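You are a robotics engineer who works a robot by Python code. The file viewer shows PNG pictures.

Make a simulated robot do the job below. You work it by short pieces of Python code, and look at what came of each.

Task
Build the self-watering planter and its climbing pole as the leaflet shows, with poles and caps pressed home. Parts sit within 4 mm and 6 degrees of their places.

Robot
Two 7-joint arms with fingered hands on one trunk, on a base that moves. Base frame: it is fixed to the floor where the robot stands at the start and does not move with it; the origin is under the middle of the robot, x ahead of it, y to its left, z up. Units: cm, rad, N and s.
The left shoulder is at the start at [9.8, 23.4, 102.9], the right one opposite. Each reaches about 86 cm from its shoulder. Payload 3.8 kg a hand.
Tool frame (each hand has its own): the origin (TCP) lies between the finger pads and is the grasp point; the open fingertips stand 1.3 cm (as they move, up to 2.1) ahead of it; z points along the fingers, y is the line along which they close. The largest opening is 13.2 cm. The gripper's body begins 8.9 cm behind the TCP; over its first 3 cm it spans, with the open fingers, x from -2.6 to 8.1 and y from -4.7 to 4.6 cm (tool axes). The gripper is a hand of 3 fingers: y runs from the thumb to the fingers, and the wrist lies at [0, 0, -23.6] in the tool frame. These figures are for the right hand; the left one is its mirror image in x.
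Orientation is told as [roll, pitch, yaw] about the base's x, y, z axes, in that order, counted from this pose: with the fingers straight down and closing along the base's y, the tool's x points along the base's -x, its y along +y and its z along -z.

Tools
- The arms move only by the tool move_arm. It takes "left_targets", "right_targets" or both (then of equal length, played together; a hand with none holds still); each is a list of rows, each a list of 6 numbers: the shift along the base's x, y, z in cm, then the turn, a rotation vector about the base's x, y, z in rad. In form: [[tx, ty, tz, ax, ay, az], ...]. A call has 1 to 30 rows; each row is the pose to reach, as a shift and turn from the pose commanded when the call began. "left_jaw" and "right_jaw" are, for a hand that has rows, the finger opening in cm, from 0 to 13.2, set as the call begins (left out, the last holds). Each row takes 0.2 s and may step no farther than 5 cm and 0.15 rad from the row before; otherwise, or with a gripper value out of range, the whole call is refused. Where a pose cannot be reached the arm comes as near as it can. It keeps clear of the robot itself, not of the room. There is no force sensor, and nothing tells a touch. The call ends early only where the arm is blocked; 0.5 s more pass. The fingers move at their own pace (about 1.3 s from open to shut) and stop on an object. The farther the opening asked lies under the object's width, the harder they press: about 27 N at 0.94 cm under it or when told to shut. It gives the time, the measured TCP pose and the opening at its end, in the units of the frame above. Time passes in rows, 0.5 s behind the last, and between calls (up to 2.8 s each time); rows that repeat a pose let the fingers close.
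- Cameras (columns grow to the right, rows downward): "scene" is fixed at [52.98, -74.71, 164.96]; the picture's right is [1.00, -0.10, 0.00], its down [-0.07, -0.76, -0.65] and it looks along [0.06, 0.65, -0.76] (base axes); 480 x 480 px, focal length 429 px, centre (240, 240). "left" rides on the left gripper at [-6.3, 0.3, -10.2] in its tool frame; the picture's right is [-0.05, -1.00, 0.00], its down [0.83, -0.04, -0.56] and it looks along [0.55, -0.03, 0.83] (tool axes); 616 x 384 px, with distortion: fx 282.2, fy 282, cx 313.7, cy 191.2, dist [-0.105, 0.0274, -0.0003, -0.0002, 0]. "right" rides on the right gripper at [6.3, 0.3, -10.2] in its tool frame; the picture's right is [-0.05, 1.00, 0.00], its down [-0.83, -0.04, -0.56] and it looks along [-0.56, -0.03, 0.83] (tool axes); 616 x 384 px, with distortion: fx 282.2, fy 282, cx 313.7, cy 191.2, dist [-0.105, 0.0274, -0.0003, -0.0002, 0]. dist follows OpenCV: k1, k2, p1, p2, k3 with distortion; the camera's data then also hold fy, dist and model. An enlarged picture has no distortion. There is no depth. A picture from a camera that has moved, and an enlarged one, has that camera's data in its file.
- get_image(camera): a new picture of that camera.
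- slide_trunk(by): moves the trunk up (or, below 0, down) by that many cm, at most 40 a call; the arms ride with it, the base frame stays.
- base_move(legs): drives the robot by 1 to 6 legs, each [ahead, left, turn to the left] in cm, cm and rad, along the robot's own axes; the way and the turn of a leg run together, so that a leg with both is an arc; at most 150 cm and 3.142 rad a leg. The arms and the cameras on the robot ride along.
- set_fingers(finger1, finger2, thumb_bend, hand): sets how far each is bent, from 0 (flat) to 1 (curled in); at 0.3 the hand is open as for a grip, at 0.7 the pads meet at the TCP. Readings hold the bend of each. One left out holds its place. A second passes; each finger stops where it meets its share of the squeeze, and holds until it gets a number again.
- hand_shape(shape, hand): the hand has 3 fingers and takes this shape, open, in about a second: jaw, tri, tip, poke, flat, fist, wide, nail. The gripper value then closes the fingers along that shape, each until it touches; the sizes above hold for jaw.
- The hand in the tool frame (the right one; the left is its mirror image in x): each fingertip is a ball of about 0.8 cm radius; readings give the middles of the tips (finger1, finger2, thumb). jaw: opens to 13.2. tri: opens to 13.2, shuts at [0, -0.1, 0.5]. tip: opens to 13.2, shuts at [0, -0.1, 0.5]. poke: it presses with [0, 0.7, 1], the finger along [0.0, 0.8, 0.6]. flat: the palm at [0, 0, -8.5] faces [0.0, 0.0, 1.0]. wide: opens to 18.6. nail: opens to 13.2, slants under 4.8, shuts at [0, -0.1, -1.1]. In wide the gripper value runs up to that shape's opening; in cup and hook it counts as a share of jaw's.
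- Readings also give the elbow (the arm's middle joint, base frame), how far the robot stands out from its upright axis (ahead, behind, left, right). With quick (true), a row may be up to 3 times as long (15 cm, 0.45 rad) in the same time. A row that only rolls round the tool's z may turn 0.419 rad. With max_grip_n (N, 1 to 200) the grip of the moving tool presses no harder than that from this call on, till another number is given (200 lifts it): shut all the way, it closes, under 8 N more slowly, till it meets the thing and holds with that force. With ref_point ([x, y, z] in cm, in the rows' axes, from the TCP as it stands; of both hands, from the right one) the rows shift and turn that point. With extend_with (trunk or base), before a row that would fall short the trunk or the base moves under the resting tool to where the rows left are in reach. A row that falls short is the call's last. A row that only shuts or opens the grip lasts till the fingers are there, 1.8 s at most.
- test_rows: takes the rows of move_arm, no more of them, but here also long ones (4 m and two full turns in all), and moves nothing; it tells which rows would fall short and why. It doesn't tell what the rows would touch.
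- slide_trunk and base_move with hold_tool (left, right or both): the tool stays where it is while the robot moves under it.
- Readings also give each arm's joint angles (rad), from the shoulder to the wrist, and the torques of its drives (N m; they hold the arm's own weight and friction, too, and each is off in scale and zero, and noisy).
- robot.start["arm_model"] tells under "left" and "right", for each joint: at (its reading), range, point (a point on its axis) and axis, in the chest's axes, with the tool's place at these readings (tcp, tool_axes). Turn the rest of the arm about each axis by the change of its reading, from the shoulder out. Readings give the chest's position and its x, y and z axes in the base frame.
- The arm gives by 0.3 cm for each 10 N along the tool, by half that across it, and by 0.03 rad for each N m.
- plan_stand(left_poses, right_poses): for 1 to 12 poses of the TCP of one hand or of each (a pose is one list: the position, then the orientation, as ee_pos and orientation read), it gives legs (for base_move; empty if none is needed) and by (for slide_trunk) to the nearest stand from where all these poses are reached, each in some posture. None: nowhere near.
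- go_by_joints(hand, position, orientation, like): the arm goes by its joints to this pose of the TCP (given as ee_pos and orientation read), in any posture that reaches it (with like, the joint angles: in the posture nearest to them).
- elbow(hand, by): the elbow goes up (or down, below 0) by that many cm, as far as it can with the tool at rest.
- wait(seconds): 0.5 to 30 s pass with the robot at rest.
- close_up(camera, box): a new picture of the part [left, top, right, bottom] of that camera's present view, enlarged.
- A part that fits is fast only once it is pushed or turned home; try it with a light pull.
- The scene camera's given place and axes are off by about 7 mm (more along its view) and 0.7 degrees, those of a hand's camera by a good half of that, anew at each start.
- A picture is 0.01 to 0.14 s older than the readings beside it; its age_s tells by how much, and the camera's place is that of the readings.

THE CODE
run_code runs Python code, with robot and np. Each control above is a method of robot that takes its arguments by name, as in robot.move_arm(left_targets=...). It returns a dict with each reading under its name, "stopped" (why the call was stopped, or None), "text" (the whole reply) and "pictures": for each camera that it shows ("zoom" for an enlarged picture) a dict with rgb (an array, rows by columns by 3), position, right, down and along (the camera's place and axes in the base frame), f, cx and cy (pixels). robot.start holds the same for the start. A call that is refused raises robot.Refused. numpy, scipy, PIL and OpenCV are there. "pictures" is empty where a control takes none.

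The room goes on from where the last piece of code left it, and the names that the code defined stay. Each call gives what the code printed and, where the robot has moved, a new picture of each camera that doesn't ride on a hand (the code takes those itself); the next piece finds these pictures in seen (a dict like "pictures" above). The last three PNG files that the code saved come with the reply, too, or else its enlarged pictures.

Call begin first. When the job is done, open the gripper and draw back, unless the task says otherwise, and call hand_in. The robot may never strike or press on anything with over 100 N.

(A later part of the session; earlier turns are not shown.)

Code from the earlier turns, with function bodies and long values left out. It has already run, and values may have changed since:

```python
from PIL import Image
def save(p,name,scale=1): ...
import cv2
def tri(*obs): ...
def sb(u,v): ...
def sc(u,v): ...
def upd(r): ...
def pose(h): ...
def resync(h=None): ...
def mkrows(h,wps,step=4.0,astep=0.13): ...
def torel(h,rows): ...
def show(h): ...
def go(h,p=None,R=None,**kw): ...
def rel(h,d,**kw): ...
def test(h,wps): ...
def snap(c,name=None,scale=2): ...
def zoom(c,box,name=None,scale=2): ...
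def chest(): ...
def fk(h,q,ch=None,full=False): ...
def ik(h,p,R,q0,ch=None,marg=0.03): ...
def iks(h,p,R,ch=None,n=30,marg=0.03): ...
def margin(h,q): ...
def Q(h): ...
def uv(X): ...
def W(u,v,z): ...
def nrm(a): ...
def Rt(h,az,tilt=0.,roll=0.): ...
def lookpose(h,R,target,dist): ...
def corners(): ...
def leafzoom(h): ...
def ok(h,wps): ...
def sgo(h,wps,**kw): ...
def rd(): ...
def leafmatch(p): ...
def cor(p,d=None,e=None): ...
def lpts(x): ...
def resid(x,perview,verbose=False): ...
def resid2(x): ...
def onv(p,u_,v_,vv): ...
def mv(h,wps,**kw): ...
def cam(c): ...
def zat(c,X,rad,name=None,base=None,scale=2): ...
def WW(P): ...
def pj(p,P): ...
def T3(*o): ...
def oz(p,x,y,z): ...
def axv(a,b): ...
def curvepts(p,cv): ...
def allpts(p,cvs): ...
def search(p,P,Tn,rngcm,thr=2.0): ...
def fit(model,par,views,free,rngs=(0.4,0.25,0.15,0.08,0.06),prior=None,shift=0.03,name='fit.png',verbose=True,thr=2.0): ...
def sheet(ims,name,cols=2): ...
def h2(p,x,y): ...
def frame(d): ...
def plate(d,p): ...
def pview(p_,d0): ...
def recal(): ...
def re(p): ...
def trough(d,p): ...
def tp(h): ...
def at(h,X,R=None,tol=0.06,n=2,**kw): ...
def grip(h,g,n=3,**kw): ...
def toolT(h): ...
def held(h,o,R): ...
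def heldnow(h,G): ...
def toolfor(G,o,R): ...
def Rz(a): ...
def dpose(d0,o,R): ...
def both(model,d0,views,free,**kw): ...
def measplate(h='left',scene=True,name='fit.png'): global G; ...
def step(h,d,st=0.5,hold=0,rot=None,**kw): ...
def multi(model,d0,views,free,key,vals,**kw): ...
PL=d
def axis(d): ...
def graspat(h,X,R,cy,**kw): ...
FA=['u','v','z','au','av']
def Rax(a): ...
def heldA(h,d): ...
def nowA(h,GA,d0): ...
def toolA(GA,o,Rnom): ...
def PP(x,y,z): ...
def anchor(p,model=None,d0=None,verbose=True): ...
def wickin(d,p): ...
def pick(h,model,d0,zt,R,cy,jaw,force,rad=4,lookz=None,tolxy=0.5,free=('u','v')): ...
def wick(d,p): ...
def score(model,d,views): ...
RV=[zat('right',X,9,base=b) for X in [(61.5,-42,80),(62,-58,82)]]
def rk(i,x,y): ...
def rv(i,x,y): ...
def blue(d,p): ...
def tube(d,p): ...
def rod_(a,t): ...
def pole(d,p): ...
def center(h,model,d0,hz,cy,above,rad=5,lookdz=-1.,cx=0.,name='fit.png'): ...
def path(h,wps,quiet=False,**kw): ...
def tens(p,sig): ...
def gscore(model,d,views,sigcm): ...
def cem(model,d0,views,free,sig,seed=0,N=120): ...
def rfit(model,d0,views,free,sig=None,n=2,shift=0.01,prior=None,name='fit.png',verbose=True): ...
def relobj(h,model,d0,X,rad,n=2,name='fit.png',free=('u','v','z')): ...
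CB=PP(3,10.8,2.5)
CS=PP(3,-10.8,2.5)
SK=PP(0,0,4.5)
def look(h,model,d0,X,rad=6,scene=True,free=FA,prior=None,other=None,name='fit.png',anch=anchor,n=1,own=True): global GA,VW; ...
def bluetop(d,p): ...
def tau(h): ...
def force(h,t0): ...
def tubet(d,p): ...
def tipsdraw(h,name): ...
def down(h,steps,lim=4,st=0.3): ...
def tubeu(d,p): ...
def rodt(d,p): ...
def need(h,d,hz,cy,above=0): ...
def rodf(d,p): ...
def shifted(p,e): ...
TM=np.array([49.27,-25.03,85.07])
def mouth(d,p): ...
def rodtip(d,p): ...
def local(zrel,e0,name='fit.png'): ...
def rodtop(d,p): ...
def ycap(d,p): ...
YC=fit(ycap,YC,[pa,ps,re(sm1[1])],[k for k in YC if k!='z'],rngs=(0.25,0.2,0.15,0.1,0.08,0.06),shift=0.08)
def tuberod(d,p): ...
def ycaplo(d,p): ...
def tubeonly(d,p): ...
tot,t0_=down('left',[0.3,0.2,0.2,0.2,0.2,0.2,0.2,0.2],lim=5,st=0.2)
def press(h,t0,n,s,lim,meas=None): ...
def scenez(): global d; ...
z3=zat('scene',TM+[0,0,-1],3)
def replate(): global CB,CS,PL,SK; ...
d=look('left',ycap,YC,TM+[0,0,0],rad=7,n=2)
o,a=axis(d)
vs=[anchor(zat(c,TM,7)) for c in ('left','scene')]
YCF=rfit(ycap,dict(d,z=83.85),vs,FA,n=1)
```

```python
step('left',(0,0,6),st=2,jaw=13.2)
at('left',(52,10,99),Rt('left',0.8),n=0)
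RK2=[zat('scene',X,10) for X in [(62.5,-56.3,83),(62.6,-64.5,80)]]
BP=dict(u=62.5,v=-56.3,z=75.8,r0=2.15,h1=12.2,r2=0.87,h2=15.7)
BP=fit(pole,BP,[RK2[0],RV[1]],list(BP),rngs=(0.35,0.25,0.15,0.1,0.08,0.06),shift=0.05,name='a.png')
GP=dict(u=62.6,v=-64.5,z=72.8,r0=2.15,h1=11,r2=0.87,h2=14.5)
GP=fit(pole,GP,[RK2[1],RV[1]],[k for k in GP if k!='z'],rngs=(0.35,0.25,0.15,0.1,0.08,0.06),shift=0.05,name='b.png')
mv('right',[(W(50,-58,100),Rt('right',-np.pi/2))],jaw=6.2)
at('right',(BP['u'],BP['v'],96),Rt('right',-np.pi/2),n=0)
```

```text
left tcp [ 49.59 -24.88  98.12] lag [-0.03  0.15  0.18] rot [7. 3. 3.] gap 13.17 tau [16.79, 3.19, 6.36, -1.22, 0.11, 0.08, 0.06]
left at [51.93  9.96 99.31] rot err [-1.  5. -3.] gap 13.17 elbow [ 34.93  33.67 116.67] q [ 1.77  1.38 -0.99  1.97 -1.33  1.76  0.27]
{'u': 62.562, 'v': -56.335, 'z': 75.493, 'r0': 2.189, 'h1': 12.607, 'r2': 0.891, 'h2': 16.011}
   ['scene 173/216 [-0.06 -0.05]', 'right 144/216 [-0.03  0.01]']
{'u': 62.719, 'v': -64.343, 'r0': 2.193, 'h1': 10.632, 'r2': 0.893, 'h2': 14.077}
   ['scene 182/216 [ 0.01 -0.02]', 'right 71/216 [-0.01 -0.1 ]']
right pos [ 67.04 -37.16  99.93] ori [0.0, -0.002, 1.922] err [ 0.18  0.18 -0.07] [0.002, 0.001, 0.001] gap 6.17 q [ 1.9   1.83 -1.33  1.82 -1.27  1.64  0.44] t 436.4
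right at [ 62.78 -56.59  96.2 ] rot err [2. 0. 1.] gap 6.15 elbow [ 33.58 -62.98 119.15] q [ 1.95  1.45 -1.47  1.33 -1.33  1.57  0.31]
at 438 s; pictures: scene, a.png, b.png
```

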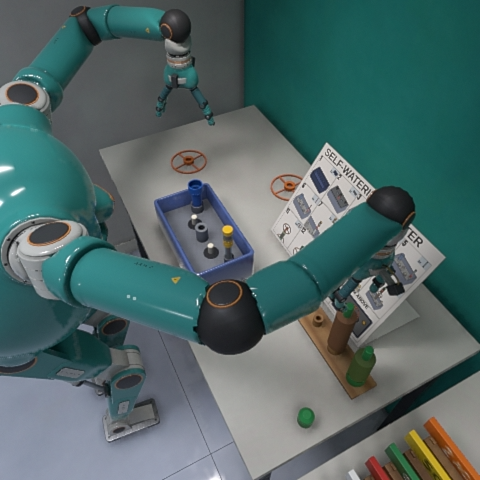

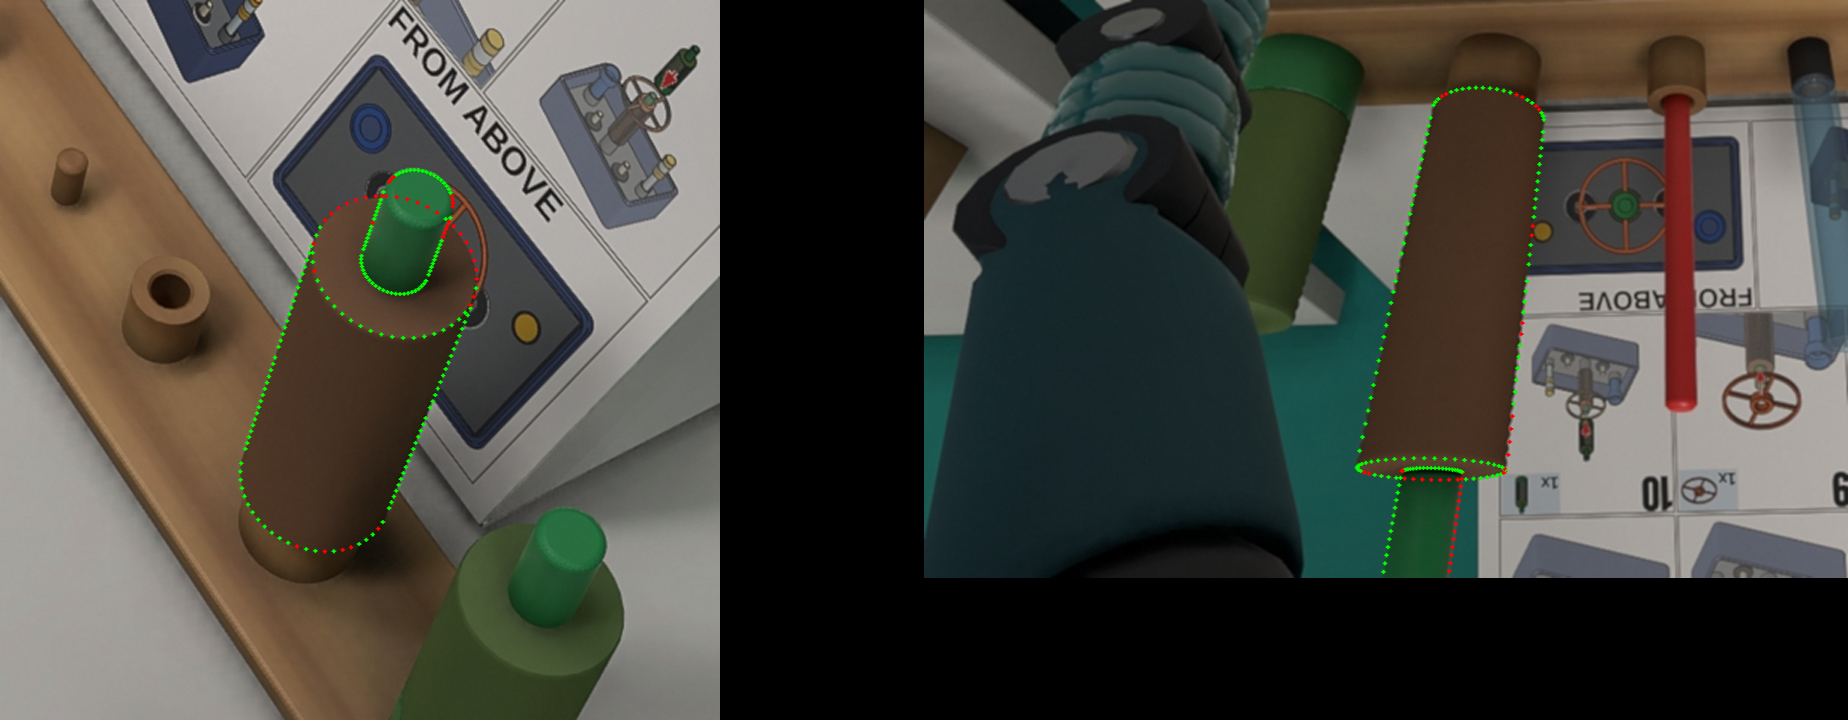

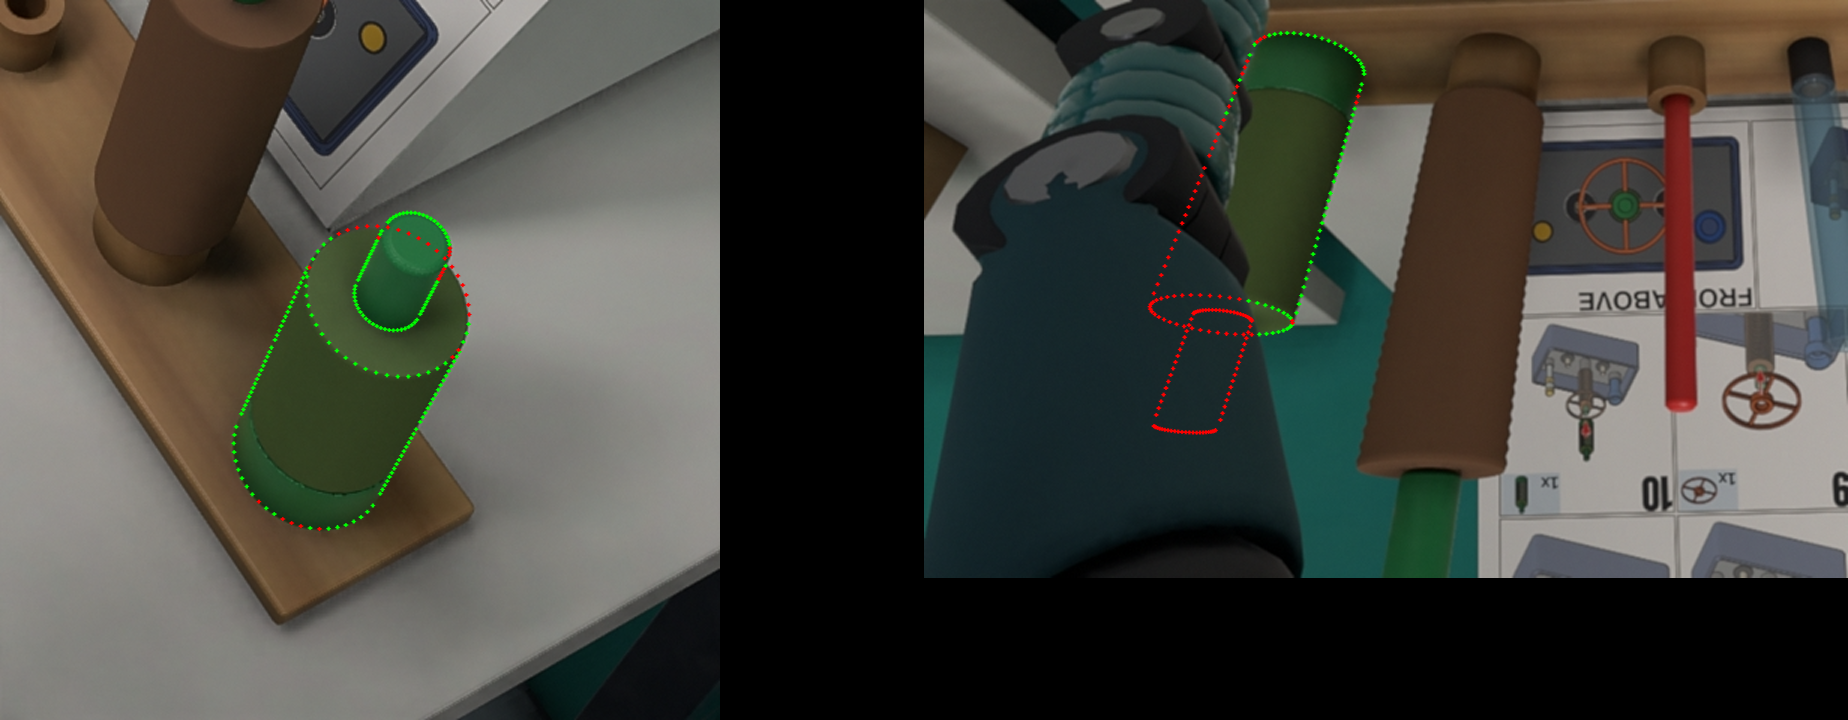

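```python
BP.update(r0=2.19,h1=12.6,h2=16.0); GP.update(h1=10.6,h2=14.0)
d,e=center('right',pole,BP,11.7,0.2,2.8,rad=7,lookdz=-2,name=None); step('right',(e[0],e[1],-1),st=1); step('right',(0,0,e[2]+1),st=1.5)
d,e=center('right',pole,d,11.7,0.2,0,rad=7,lookdz=-2,name=None); step('right',e,st=1)
d,e=center('right',pole,d,11.7,0.2,0,rad=7,lookdz=-2)
```

```text
scores [176, 176, 33]
{'u': 62.158, 'v': -56.426, 'z': 75.734}
   ['right 180/216 [ 0. -0.]']
need [-0.42  0.16 -5.97]
right tcp [ 62.39 -56.19  95.27] lag [ 0.25 -0.02  0.27] rot [2. 0. 1.] gap 6.15 tau [12.34, 3.27, 6.31, -1.8, 0.01, 0.08, 0.04]
right tcp [ 62.14 -56.16  90.18] lag [0.   0.01 0.15] rot [2. 0. 1.] gap 6.15 tau [12.77, 5.42, 6.07, -1.58, 0.05, 0.05, 0.02]
scores [174, 174, 174]
{'u': 62.367, 'v': -56.448, 'z': 75.577}
   ['right 183/216 [-0. -0.]']
need [ 0.43 -0.29 -2.9 ]
right tcp [ 62.77 -56.37  87.07] lag [ 0.2   0.09 -0.06] rot [2. 0. 1.] gap 6.15 tau [12.93, 5.53, 6.51, -1.54, 0.0, 0.04, 0.0]
scores [165, 165, 165]
{'u': 62.347, 'v': -56.315, 'z': 75.587}
   ['right 173/216 [ 0. -0.]']
need [-0.22  0.06  0.22]
at 443 s; pictures: scene, fit.png
```

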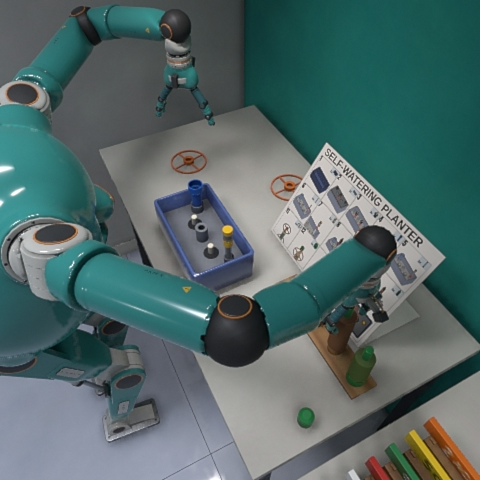

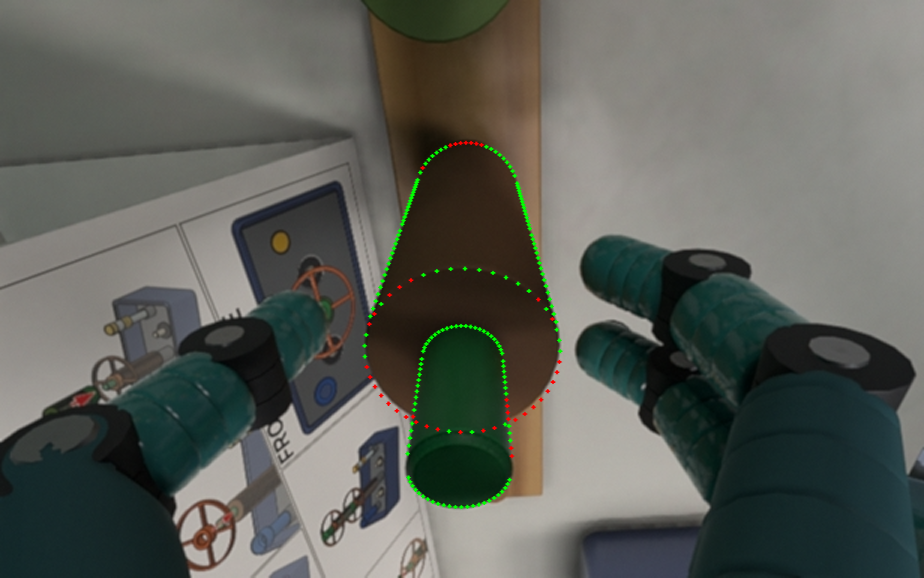

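```python
step('right',(-0.1,0.03,0.1))
grip('right',0,n=6,max_grip_n=5); grip('right',0,n=3,max_grip_n=200)
t0_=tau('right')
step('right',(0,0,1),st=0.4); print(force('right',t0_)); step('right',(0,0,4.5),st=0.8); print(force('right',t0_))
pa=zat('right',tp('right')+[0,0,-3],7); ps=zat('scene',(62.5,-56.3,82),9)
d=rfit(pole,dict(d,z=d['z']+5.5,au=0,av=0),[pa],FA,n=2,shift=0); GA=heldA('right',d); print(GA); save(ps,'a.png')
```

```text
right tcp [ 62.6  -56.39  87.38] lag [0.13 0.03 0.15] rot [2. 0. 1.] gap 6.15 tau [12.33, 5.11, 6.25, -1.62, 0.0, 0.09, 0.05]
gap 3.82 tips [[1.14, 2.65, 0.53], [-1.21, 2.72, 0.47], [-0.02, -2.8, 0.4]] tcp [ 62.6  -56.39  87.35] 
gap 3.63 tips [[1.27, 2.4, 0.54], [-1.21, 2.72, 0.47], [-0.03, -2.61, 0.37]] tcp [ 62.6  -56.39  87.34] 
right tcp [ 62.62 -56.49  88.27] lag [ 0.15 -0.06  0.04] rot [4. 0. 1.] gap 3.63 tau [12.33, 4.91, 6.74, -1.4, -0.02, 0.0, 0.05]
[-0.4 -0.2  1.1]
right tcp [ 62.49 -56.43  92.7 ] lag [ 0.02 -0.   -0.03] rot [2. 0. 1.] gap 3.63 tau [12.31, 3.91, 6.48, -1.56, -0.01, 0.11, 0.02]
[-0.1 -0.4  1.7]
scores [167, 167, 167]
{'u': 62.382, 'v': -56.524, 'z': 81.19, 'au': -0.001, 'av': 0.006}
   ['right 175/216 [-0. -0.]']
(array([ 0.12,  0.11, 11.51]), array([-0.01,  0.  , -1.  ]))
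at 451 s; pictures: scene, fit.png, a.png
```

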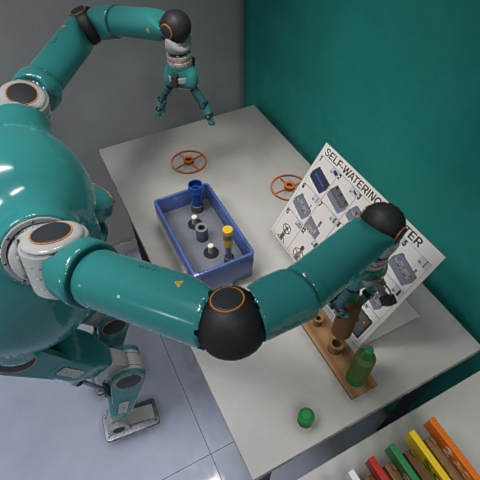

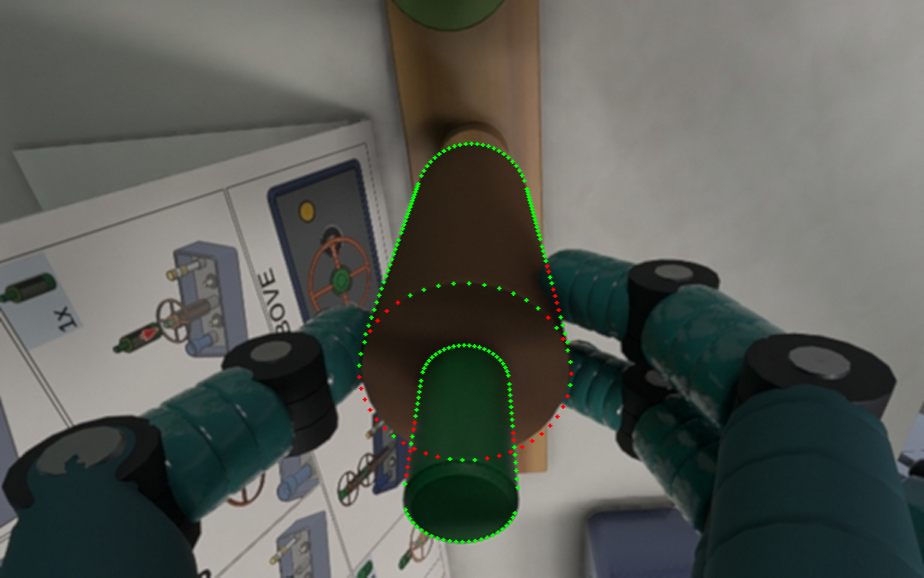

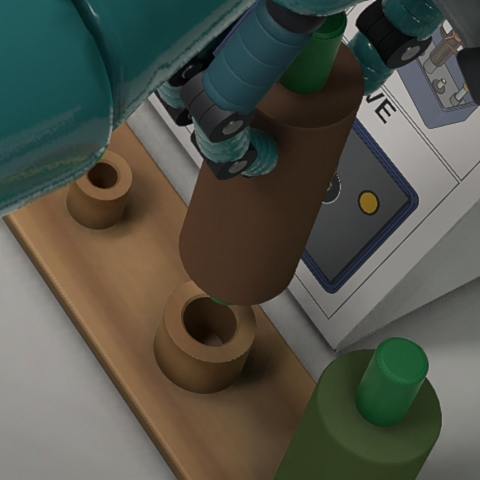

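```python
at('right',(56,-52,104),Rt('right',-np.pi/2),n=0,step=2.5)
at('right',(45,-38,106),Rt('right',-np.pi/2),n=0,step=3)
X,R=toolA(GA,SK+[0,0,13.5],Rt('right',-np.pi/2)); at('right',X,R,n=0,step=3)
X,R=toolA(GA,SK+[0,0,4.2],Rt('right',-np.pi/2)); at('right',X,R,n=0,step=2)
Rl=Rt('left',0.6,-0.42); P=uv(lookpose('left',Rl,W(*(SK+[0,0,1])),29)); print(P)
at('left',P+[0,4,4],Rl,n=0); at('left',P,Rl,n=0)
p=cam('left'); save(p,'a.png',2); zl=zat('left',SK+[0,0,2],6,'b.png')
```

```text
right at [ 55.82 -52.02 103.97] rot err [2. 0. 1.] gap 3.63 elbow [ 29.26 -64.83 121.77] q [ 2.06  1.59 -1.37  1.65 -1.26  1.74  0.55]
right at [ 45.01 -38.28 106.41] rot err [-6.  3. -7.] gap 3.63 elbow [ 30.55 -62.94 124.27] q [ 2.21  1.53 -1.28  2.13 -1.07  1.72  1.14]
right at [ 46.29 -13.92 105.83] rot err [4. 1. 1.] gap 3.6 elbow [ 42.69 -44.04 126.98] q [ 2.34  0.81 -1.34  1.81 -1.1   1.59  1.53]
right at [ 45.67 -14.46  96.51] rot err [-1.  2.  2.] gap 3.6 elbow [ 43.92 -44.48 123.32] q [ 2.19  0.79 -1.44  1.95 -1.28  1.43  1.61]
[57.66 -5.65 90.72]
left at [57.17 -1.79 94.49] rot err [ 1. -2.  0.] gap 13.17 elbow [ 43.25  23.68 111.77] q [ 1.72  0.93 -1.04  1.39 -1.21  1.77 -0.06]
left at [57.77 -5.78 90.75] rot err [ 1. -1.  1.] gap 13.17 elbow [ 44.63  20.52 109.6 ] q [ 1.7   0.81 -1.07  1.34 -1.26  1.7  -0.04]
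at 464 s; pictures: scene, a.png, b.png
```

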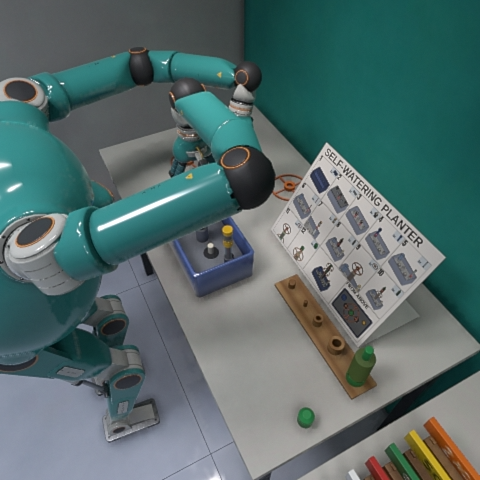

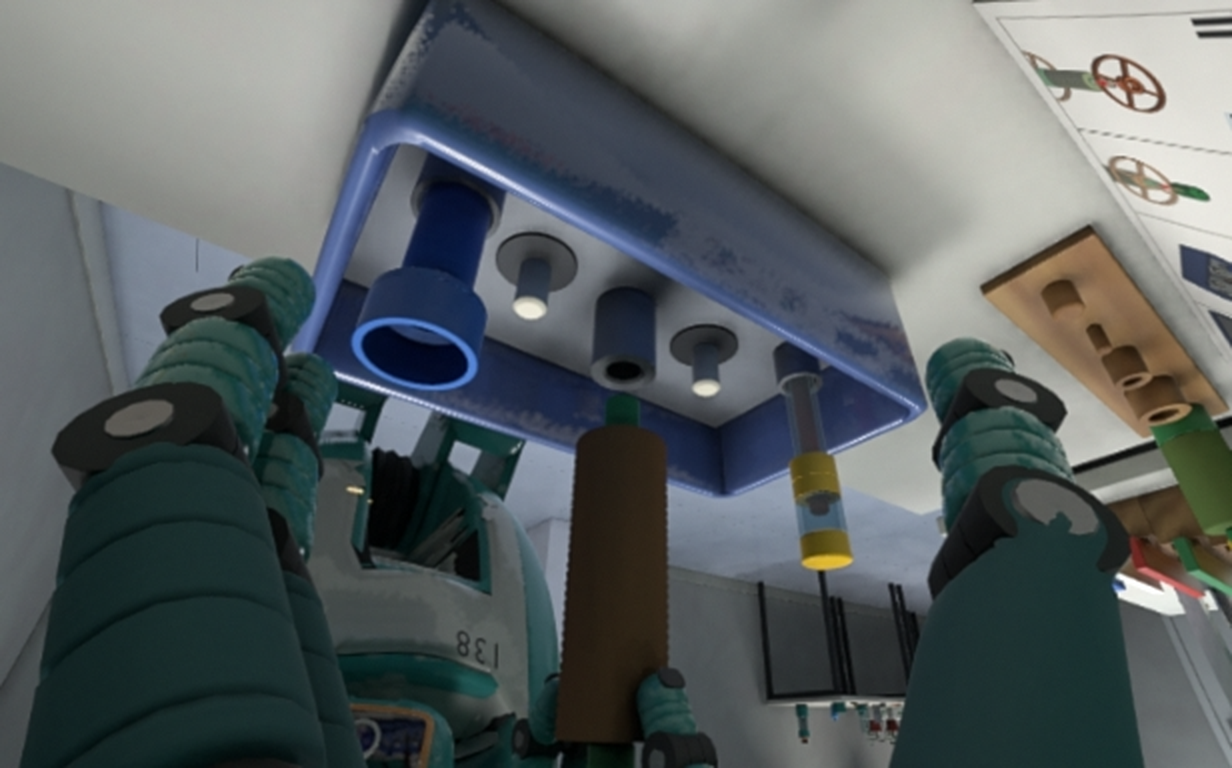

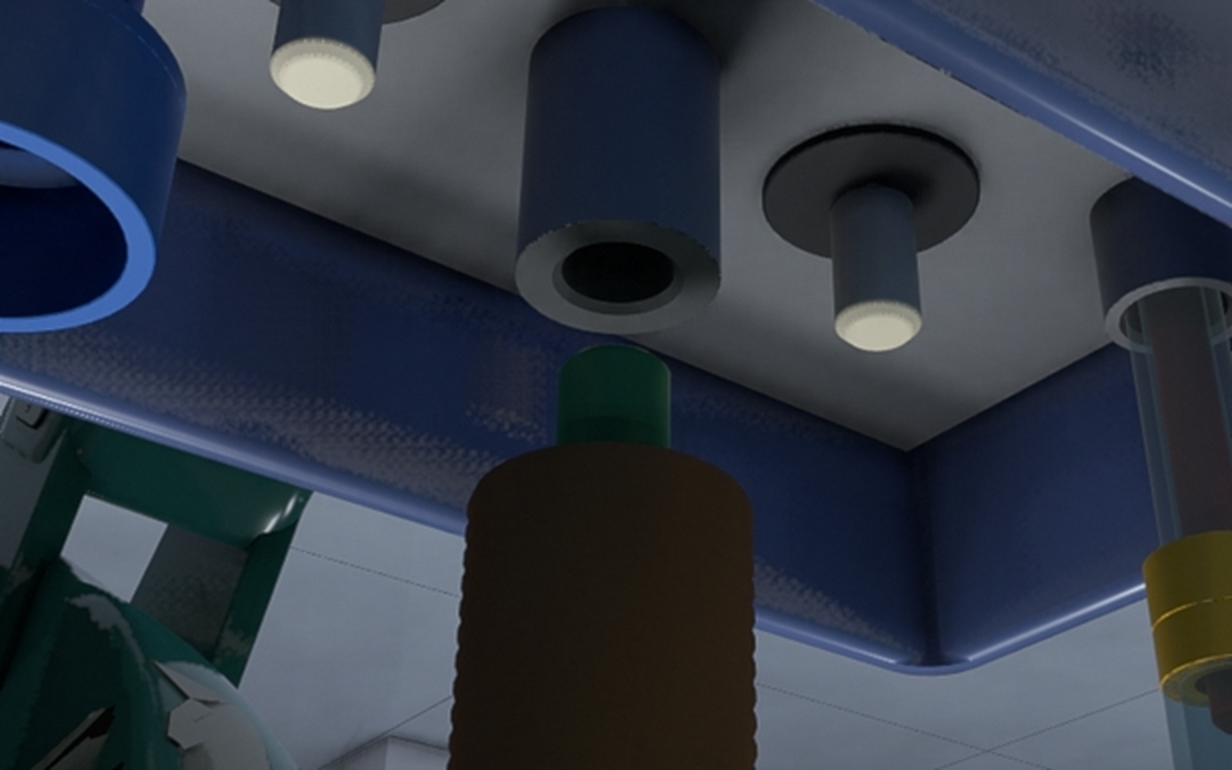

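```python
def bpole(d,p):
    o,a=axis(d); cv=pole(d,p); cv[3]=('c',o+a*(d['h1']-0.07),a,d['r0']-0.03,'front')
    if p['cam']=='left': cv=cv[:3]+[('c',o-a*(d['hl']-0.08),a,d['r2']-0.03,'front'),('s',o-a*(d['hl']-0.15),o-a*1.0,d['r2'])]
    return cv
BP['hl']=2.55
d=look('right',bpole,BP,SK+[0,0,4],rad=8,scene=False,other='left',n=1,name=None)
d=fit(bpole,d,VW,FA+['hl'],rngs=(0.2,0.12,0.08,0.05),shift=0.01); BP['hl']=d['hl']
o,a=axis(d); e=o-a*d['hl']-SK; print(e)
```

```text
anchor right [-0.03 -0.07  0.  ] inl 111 / 199
anchor left [0.03 0.04 0.06] inl 227 / 338
scores [195, 195]
{'u': 45.618, 'v': -14.495, 'z': 84.958, 'au': -0.002, 'av': 0.001}
   ['right 133/192 [0.01 0.01]', 'left 80/144 [0.01 0.  ]']
{'u': 45.62, 'v': -14.494, 'z': 84.957, 'au': -0.002, 'av': 0.001, 'hl': 2.533}
   ['right 133/192 [0.01 0.01]', 'left 81/144 [0.01 0.  ]']
[-0.22 -0.17  1.48]
at 464 s; pictures: fit.png
```

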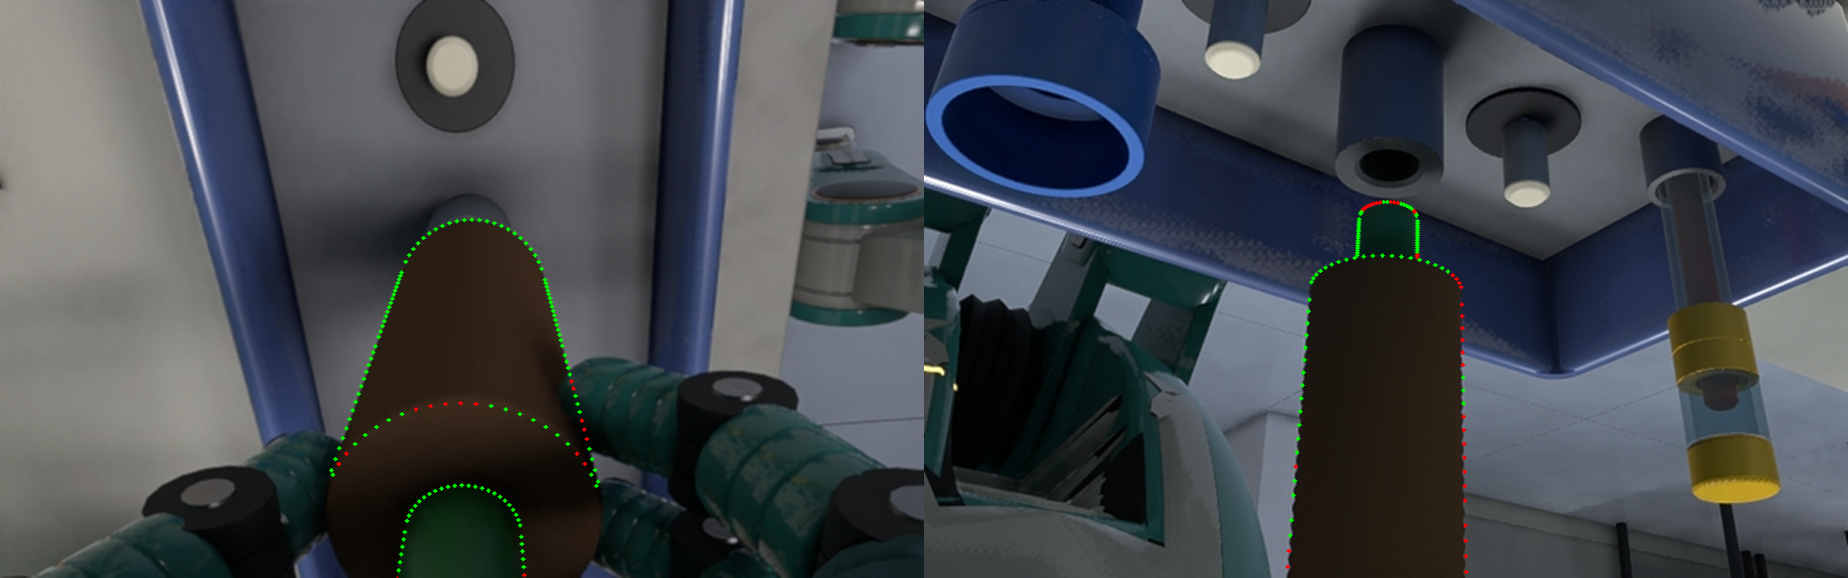

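```python
step('right',(-e[0],-e[1],-e[2]+0.3),st=0.4)
d=look('right',bpole,BP,SK+[0,0,4],rad=8,scene=False,other='left',n=1); o,a=axis(d); e=o-a*BP['hl']-SK; print(e)
zl=zat('left',SK+[0,0,1],2.5,'b.png')
```

```text
right tcp [ 46.04 -14.2   95.28] lag [-0.14 -0.06 -0.2 ] rot [-2. -0.  1.] gap 3.6 tau [13.79, 3.45, 6.52, -1.73, 0.0, 0.04, 0.05]
anchor right [-0.18  0.03 -0.03] inl 104 / 218
anchor left [0.05 0.05 0.07] inl 208 / 333
scores [197, 85]
{'u': 45.923, 'v': -14.155, 'z': 83.812, 'au': 0.001, 'av': -0.004}
   ['right 138/192 [-0.    0.01]', 'left 79/144 [0. 0.]']
[0.08 0.18 0.33]
at 466 s; pictures: scene, fit.png, b.png
```

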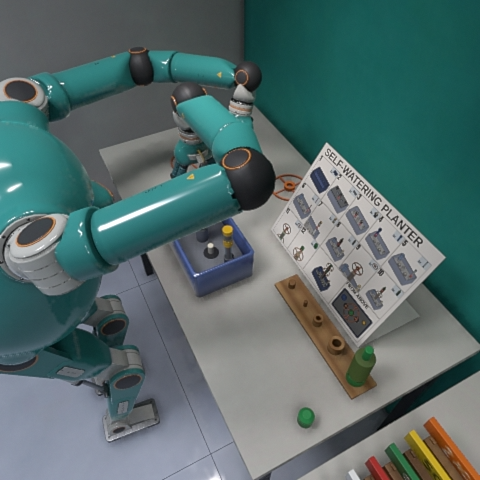

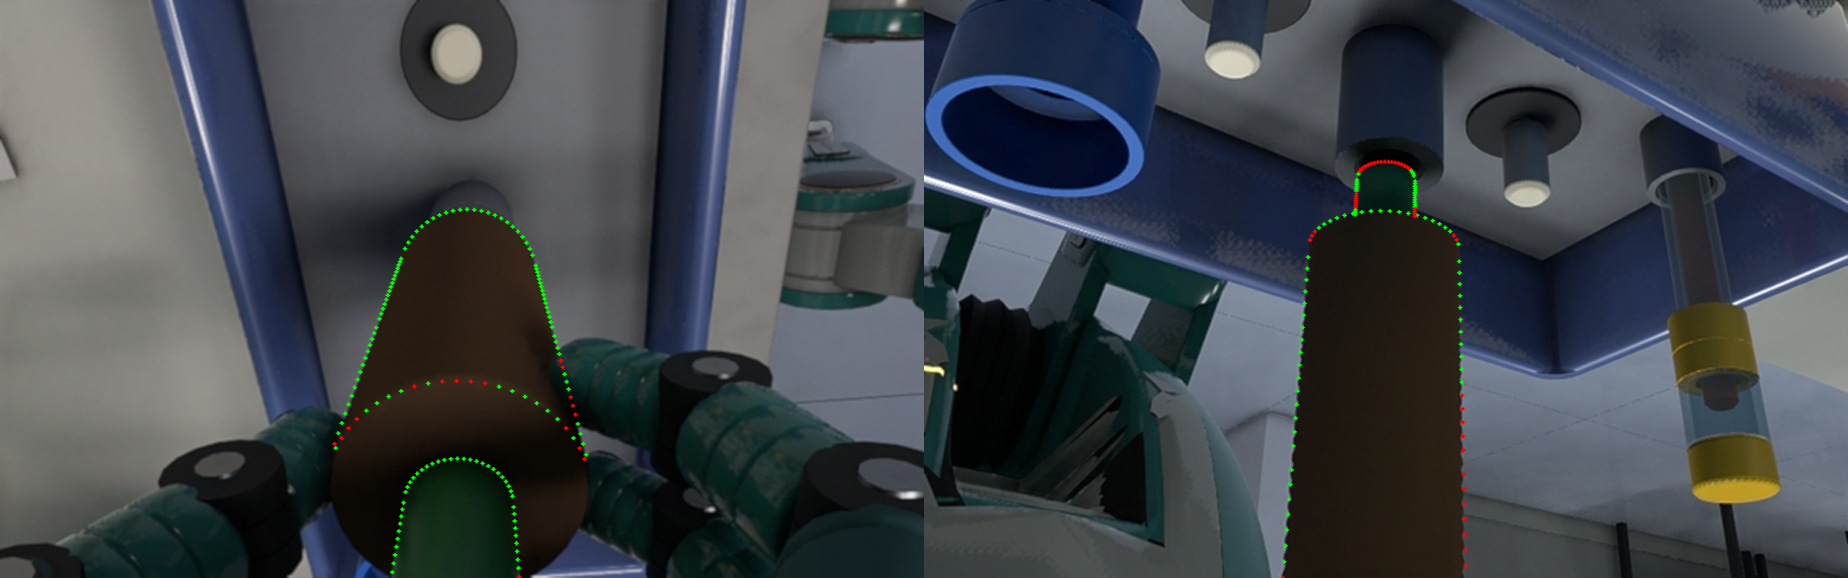

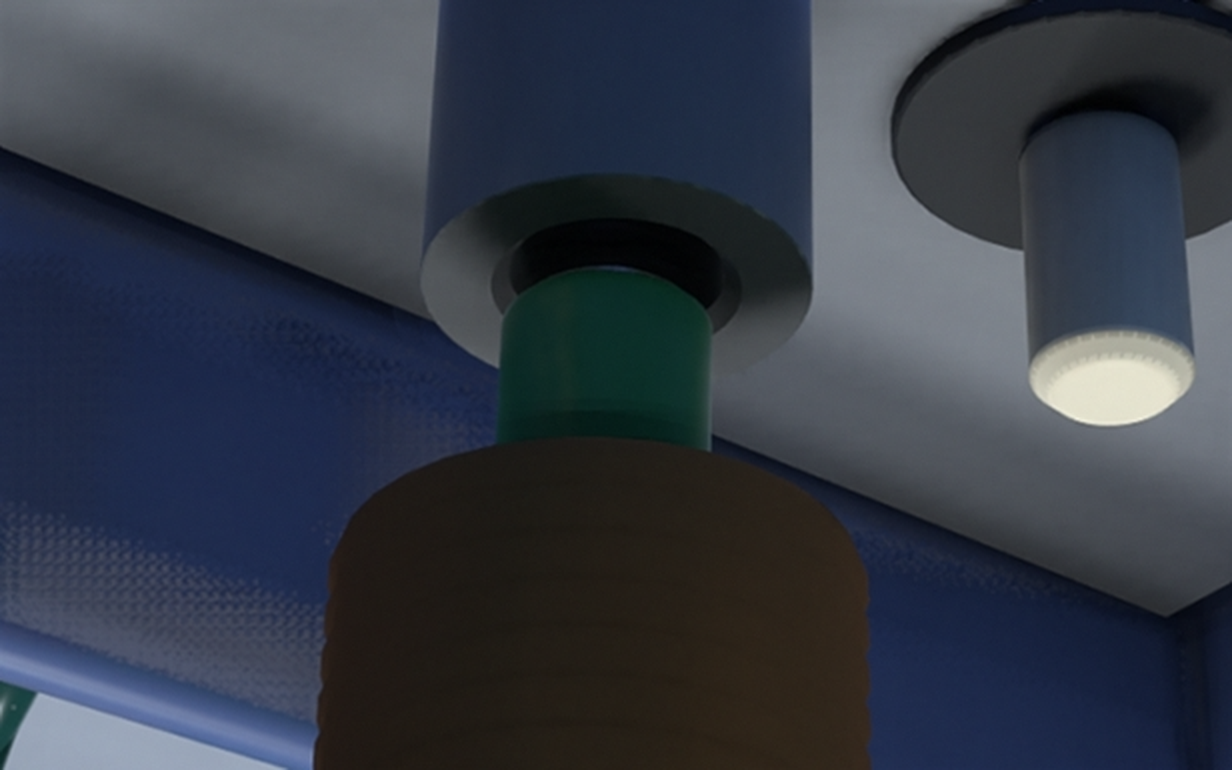

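```python
step('right',(-0.06,-0.15,0))
tot,t0_=down('right',[0.4,0.3,0.4,0.5,0.4,0.3,0.2,0.2,0.2],lim=5,st=0.2)
def bpole2(d,p):
    cv=bpole(d,p); return cv[:3] if p['cam']=='left' else cv
d=look('right',bpole2,BP,SK+[0,0,4],rad=8,scene=False,other='left',n=1,name=None); print(axis(d)[0]-SK)
zl=zat('left',SK+[0,0,1],2.5,'b.png')
```

```text
right tcp [ 46.04 -14.59  95.26] lag [-0.09 -0.3  -0.22] rot [-2. -0.  1.] gap 3.6 tau [13.99, 3.02, 6.22, -2.03, 0.05, 0.12, 0.07]
down 0.40 tcp [ 45.97 -14.3   95.02] F [-0.1  0.  -0.9] gap 3.6
down 0.70 tcp [ 45.91 -14.38  94.72] F [ 0.1 -0.2 -1.8] gap 3.6
down 1.10 tcp [ 45.92 -14.63  94.23] F [ 0.1  0.3 -1.3] gap 3.6
down 1.60 tcp [ 45.97 -14.52  93.69] F [ 0.2  0.1 -1.1] gap 3.61
down 2.00 tcp [ 45.88 -14.49  93.12] F [ 0.4  0.1 -1.7] gap 3.61
down 2.30 tcp [ 46.   -14.52  93.06] F [-0.1 -0.1 -1.2] gap 3.61
down 2.50 tcp [ 46.16 -14.52  92.86] F [-0.3  0.  -1.5] gap 3.61
down 2.70 tcp [ 46.04 -14.49  92.62] F [-0.4 -0.2  0.4] gap 3.61
down 2.90 tcp [ 46.09 -14.45  92.46] F [-0.5  0.3  1.9] gap 3.64
anchor right [ 0.   -0.05 -0.03] inl 96 / 169
anchor left [ 0.03 -0.01  0.06] inl 141 / 240
scores [201, 148]
{'u': 45.88, 'v': -14.3, 'z': 80.933, 'au': 0.012, 'av': -0.01}
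   ['right 144/192 [-0.01 -0.  ]', 'left 69/88 [-0.  0.]']
[ 0.04  0.03 -0.01]
at 480 s; pictures: scene, b.png
```

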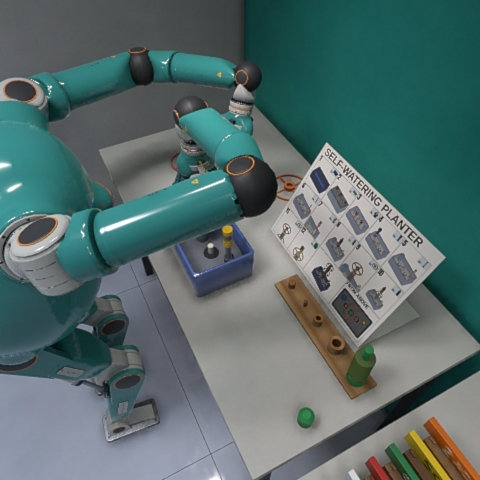

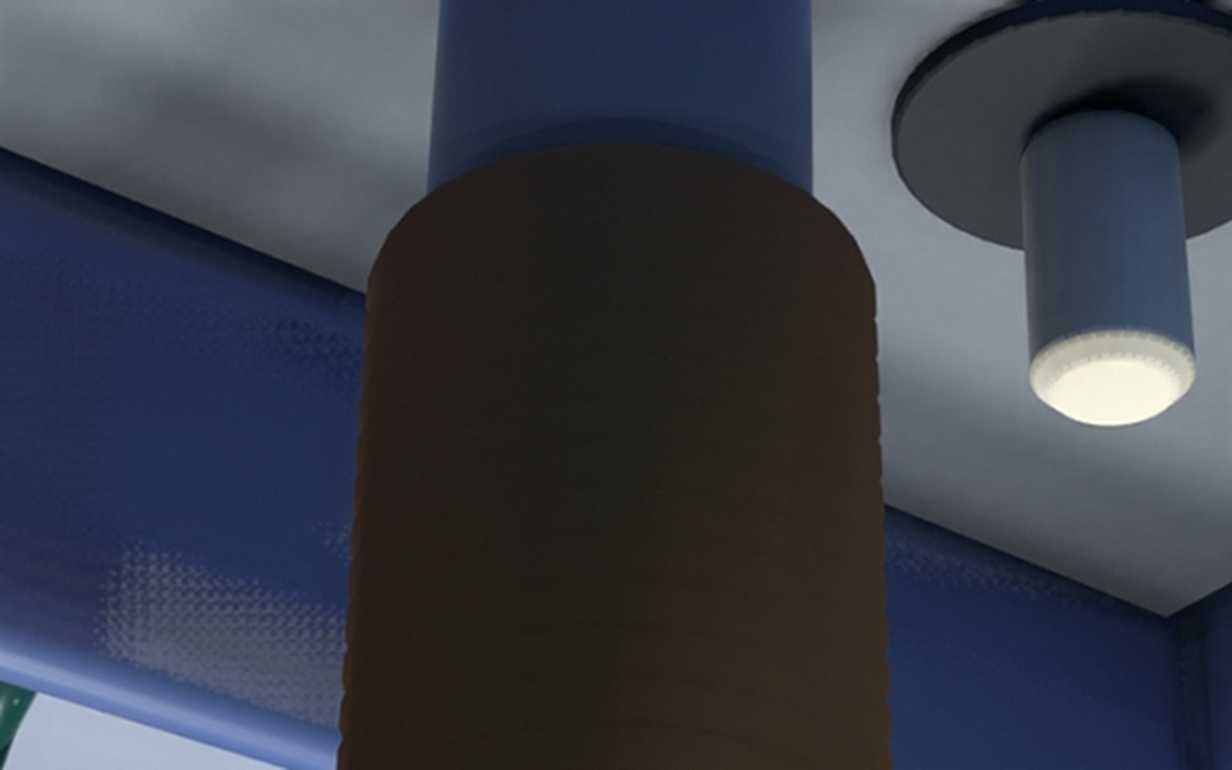

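```python
step('right',(-0.14,0.12,0))
def track():
    z=zat('left',SK+[0,0,1],2.5); z=shifted(z,uv(VW[1]['position']-cor(VW[1]['raw'])['position']))
    q=fit(lambda d,p:pole(d,p)[:1],d,[z],['z'],rngs=(0.25,0.12,0.05),shift=0,name=None,verbose=False)
    w_=fit(lambda d,p:[('c',np.array([d['u'],d['v'],d['z']]),np.array([0,0,1.]),2.09,'front')],dict(u=PP(0,-5.8,0)[0]+0.05,v=PP(0,-5.8,0)[1]-0.04,z=76.5),[z],['z'],rngs=(0.4,0.2,0.06),shift=0,name=None,verbose=False)
    return 'pole z %.3f wick z %.3f'%(q['z'],w_['z'])
print(track())
press('right',t0_,7,0.2,27,track)
```

```text
right tcp [ 45.99 -14.5   92.46] lag [ 0.   -0.33 -0.12] rot [-2. -4.  0.] gap 3.64 tau [13.71, 3.71, 6.03, -1.67, 0.13, 0.04, 0.02]
pole z 80.943 wick z 76.473
press 0.20 tcp [ 45.99 -14.5   92.44] F [ 0.1 -0.7  4.4] gap 3.65 pole z 80.953 wick z 76.478
press 0.40 tcp [ 46.   -14.49  92.42] F [-0.1 -1.1  6.5] gap 3.65 pole z 80.947 wick z 76.472
press 0.60 tcp [ 45.96 -14.4   92.4 ] F [ 1.3 -2.7 10.7] gap 3.66 pole z 80.940 wick z 76.467
press 0.80 tcp [ 45.97 -14.41  92.39] F [-0.4 -2.2 12.3] gap 3.66 pole z 80.946 wick z 76.465
press 1.00 tcp [ 45.98 -14.4   92.36] F [-0.6 -3.  17.8] gap 3.67 pole z 80.955 wick z 76.467
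press 1.20 tcp [ 45.99 -14.43  92.27] F [ 0.4 -4.4 21.8] gap 3.77 pole z 80.937 wick z 76.450
press 1.40 tcp [ 46.02 -14.43  92.24] F [-0.7 -4.5 24.9] gap 3.79 pole z 80.953 wick z 76.461
at 489 s; pictures: scene, 1037_zoom.png, 1041_zoom.png, 1045_zoom.png
```

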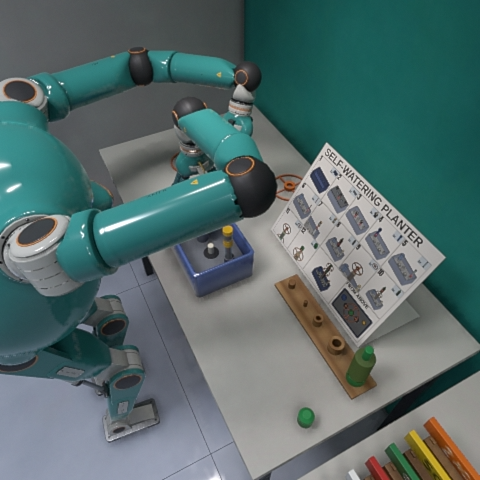

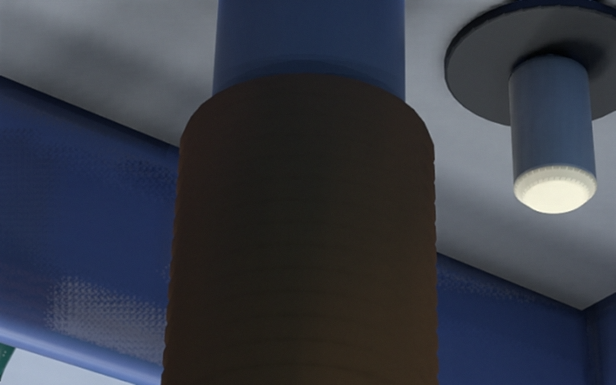

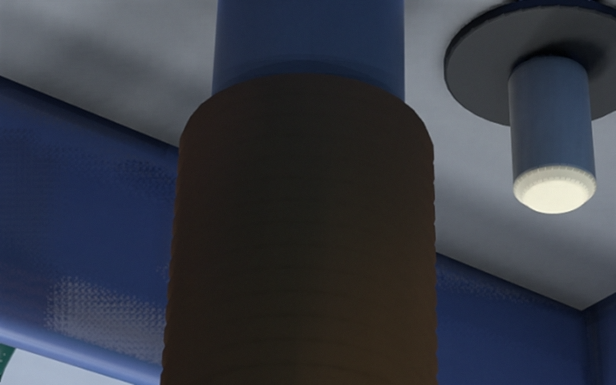

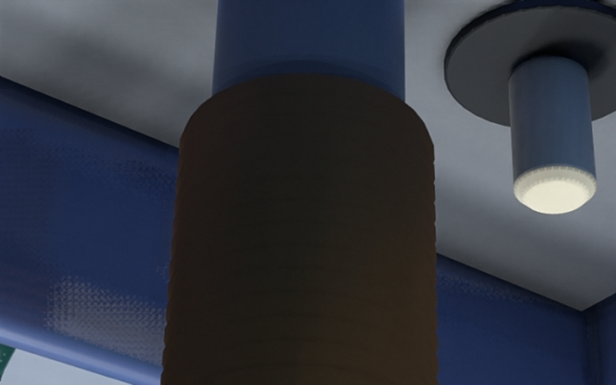

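```python
step('right',(0,0,1.3),st=0.3); print(force('right',t0_),track())
for i in range(3):
    step('right',(0,0,0.18),st=0.2); s_=track(); print(force('right',t0_),s_)
    if float(s_.split()[2])>81.15: break
zl=zat('left',SK+[0,0,0],5,'b.png')
```

```text
right tcp [ 45.94 -14.51  92.5 ] lag [-0.05 -0.34  0.02] rot [-1. -0.  0.] gap 3.78 tau [13.63, 3.38, 6.38, -1.42, 0.19, -0.07, 0.06]
[ 0.7 -0.6  0.2] pole z 80.906 wick z 76.335
right tcp [ 45.94 -14.52  92.55] lag [-0.05 -0.35 -0.11] rot [-1. -0.  0.] gap 3.77 tau [15.31, 4.38, 7.35, -1.75, -0.05, 0.06, 0.01]
[-0.3  0.  -3.9] pole z 80.903 wick z 76.370
right tcp [ 45.88 -14.43  92.59] lag [-0.1  -0.26 -0.25] rot [-1. -2.  0.] gap 3.76 tau [14.82, 3.58, 7.11, -1.53, 0.01, 0.05, 0.01]
[ 0.1 -0.2 -2.5] pole z 81.020 wick z 76.498
right tcp [ 45.96 -14.31  92.84] lag [-0.02 -0.14 -0.18] rot [-1. -0.  0.] gap 3.76 tau [14.95, 4.31, 7.1, -1.6, -0.02, 0.02, 0.03]
[-0.2 -0.1 -2.9] pole z 80.954 wick z 76.693
at 495 s; pictures: scene, b.png
```

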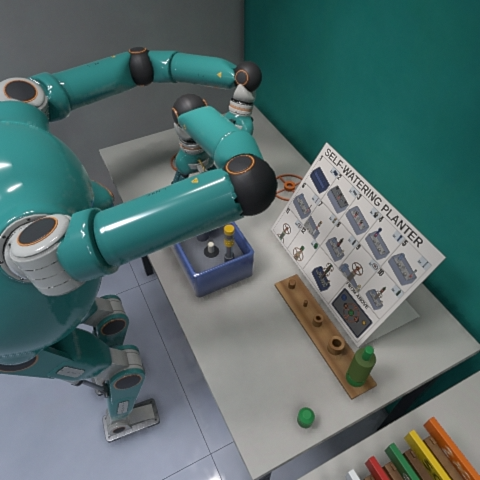

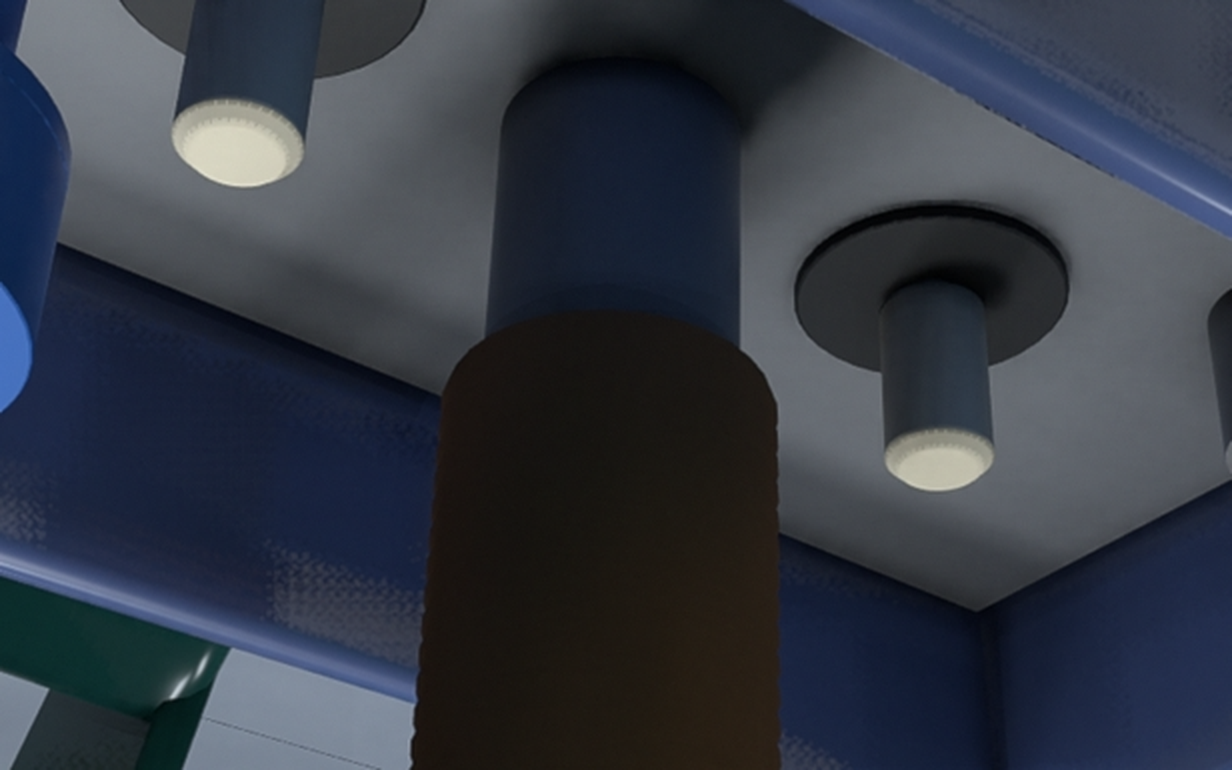

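```python
press('right',t0_,5,0.18,2.5,track)
grip('right',6.4,n=6)
step('right',(0,0,8),st=1.5)
mv('right',[(W(42,-38,104),Rt('right',-np.pi/2)),(W(32,-62,102),Rt('right',-1.2))])
replate()
def plate_r(d,p): return plate(d,p)
vs=[anchor(zat(c,SK+[0,0,5],12)) for c in ('left','scene')]
BPF=rfit(pole,dict(d,au=0,av=0),vs,FA,n=1); print(axis(BPF)[0]-SK)
```

```text
press 0.18 tcp [ 45.9  -14.33  92.57] F [-0.2  0.1 -3. ] gap 3.76 pole z 81.099 wick z 76.573
press 0.36 tcp [ 45.86 -14.5   92.47] F [ 0.  -0.2 -2.9] gap 3.76 pole z 80.954 wick z 76.338
press 0.54 tcp [ 46.08 -14.32  92.52] F [ 1.8 -1.   0.3] gap 3.78 pole z 80.845 wick z 76.247
press 0.72 tcp [ 46.07 -14.32  92.5 ] F [ 2.3 -1.9  4.1] gap 3.78 pole z 80.843 wick z 76.245
gap 6.47 tips [[1.16, 3.99, 0.65], [-1.26, 3.91, 0.46], [-0.05, -4.16, 0.48]] tcp [ 45.87 -14.42  92.31] 
right tcp [ 45.92 -14.33 100.13] lag [-0.06 -0.15 -0.17] rot [-1. -2.  0.] gap 6.47 tau [13.17, 3.53, 5.74, -2.07, 0.02, 0.08, 0.02]
right pos [ 51.58 -47.5  102.26] ori [-0.001, -0.003, 2.294] err [ 0.26 -0.23  0.26] [0.003, 0.001, 0.002] gap 6.47 q [ 2.07  2.42 -1.43  2.21 -1.19  1.74 -0.1 ] t 508.2
{'u': 45.858, 'v': -14.265, 'yaw': 0.027}
   ['scene 138/664 [ 0. -0.]', 'scene 165/664 [-0.  0.]']
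[48.57 -3.39 78.97] [ 49.15 -24.99  78.92] [ 45.86 -14.28  80.95]
anchor left [-0.05  0.02 -0.01] inl 173 / 341
anchor scene [ 0. -0.  0.] inl 166 / 270
scores [252, 251]
{'u': 45.848, 'v': -14.255, 'z': 80.931, 'au': 0.003, 'av': 0.005}
   ['left 103/216 [-0.  0.]', 'scene 146/216 [ 0.01 -0.  ]']
[-0.01  0.02 -0.01]
at 508 s; pictures: scene, fit.png
```

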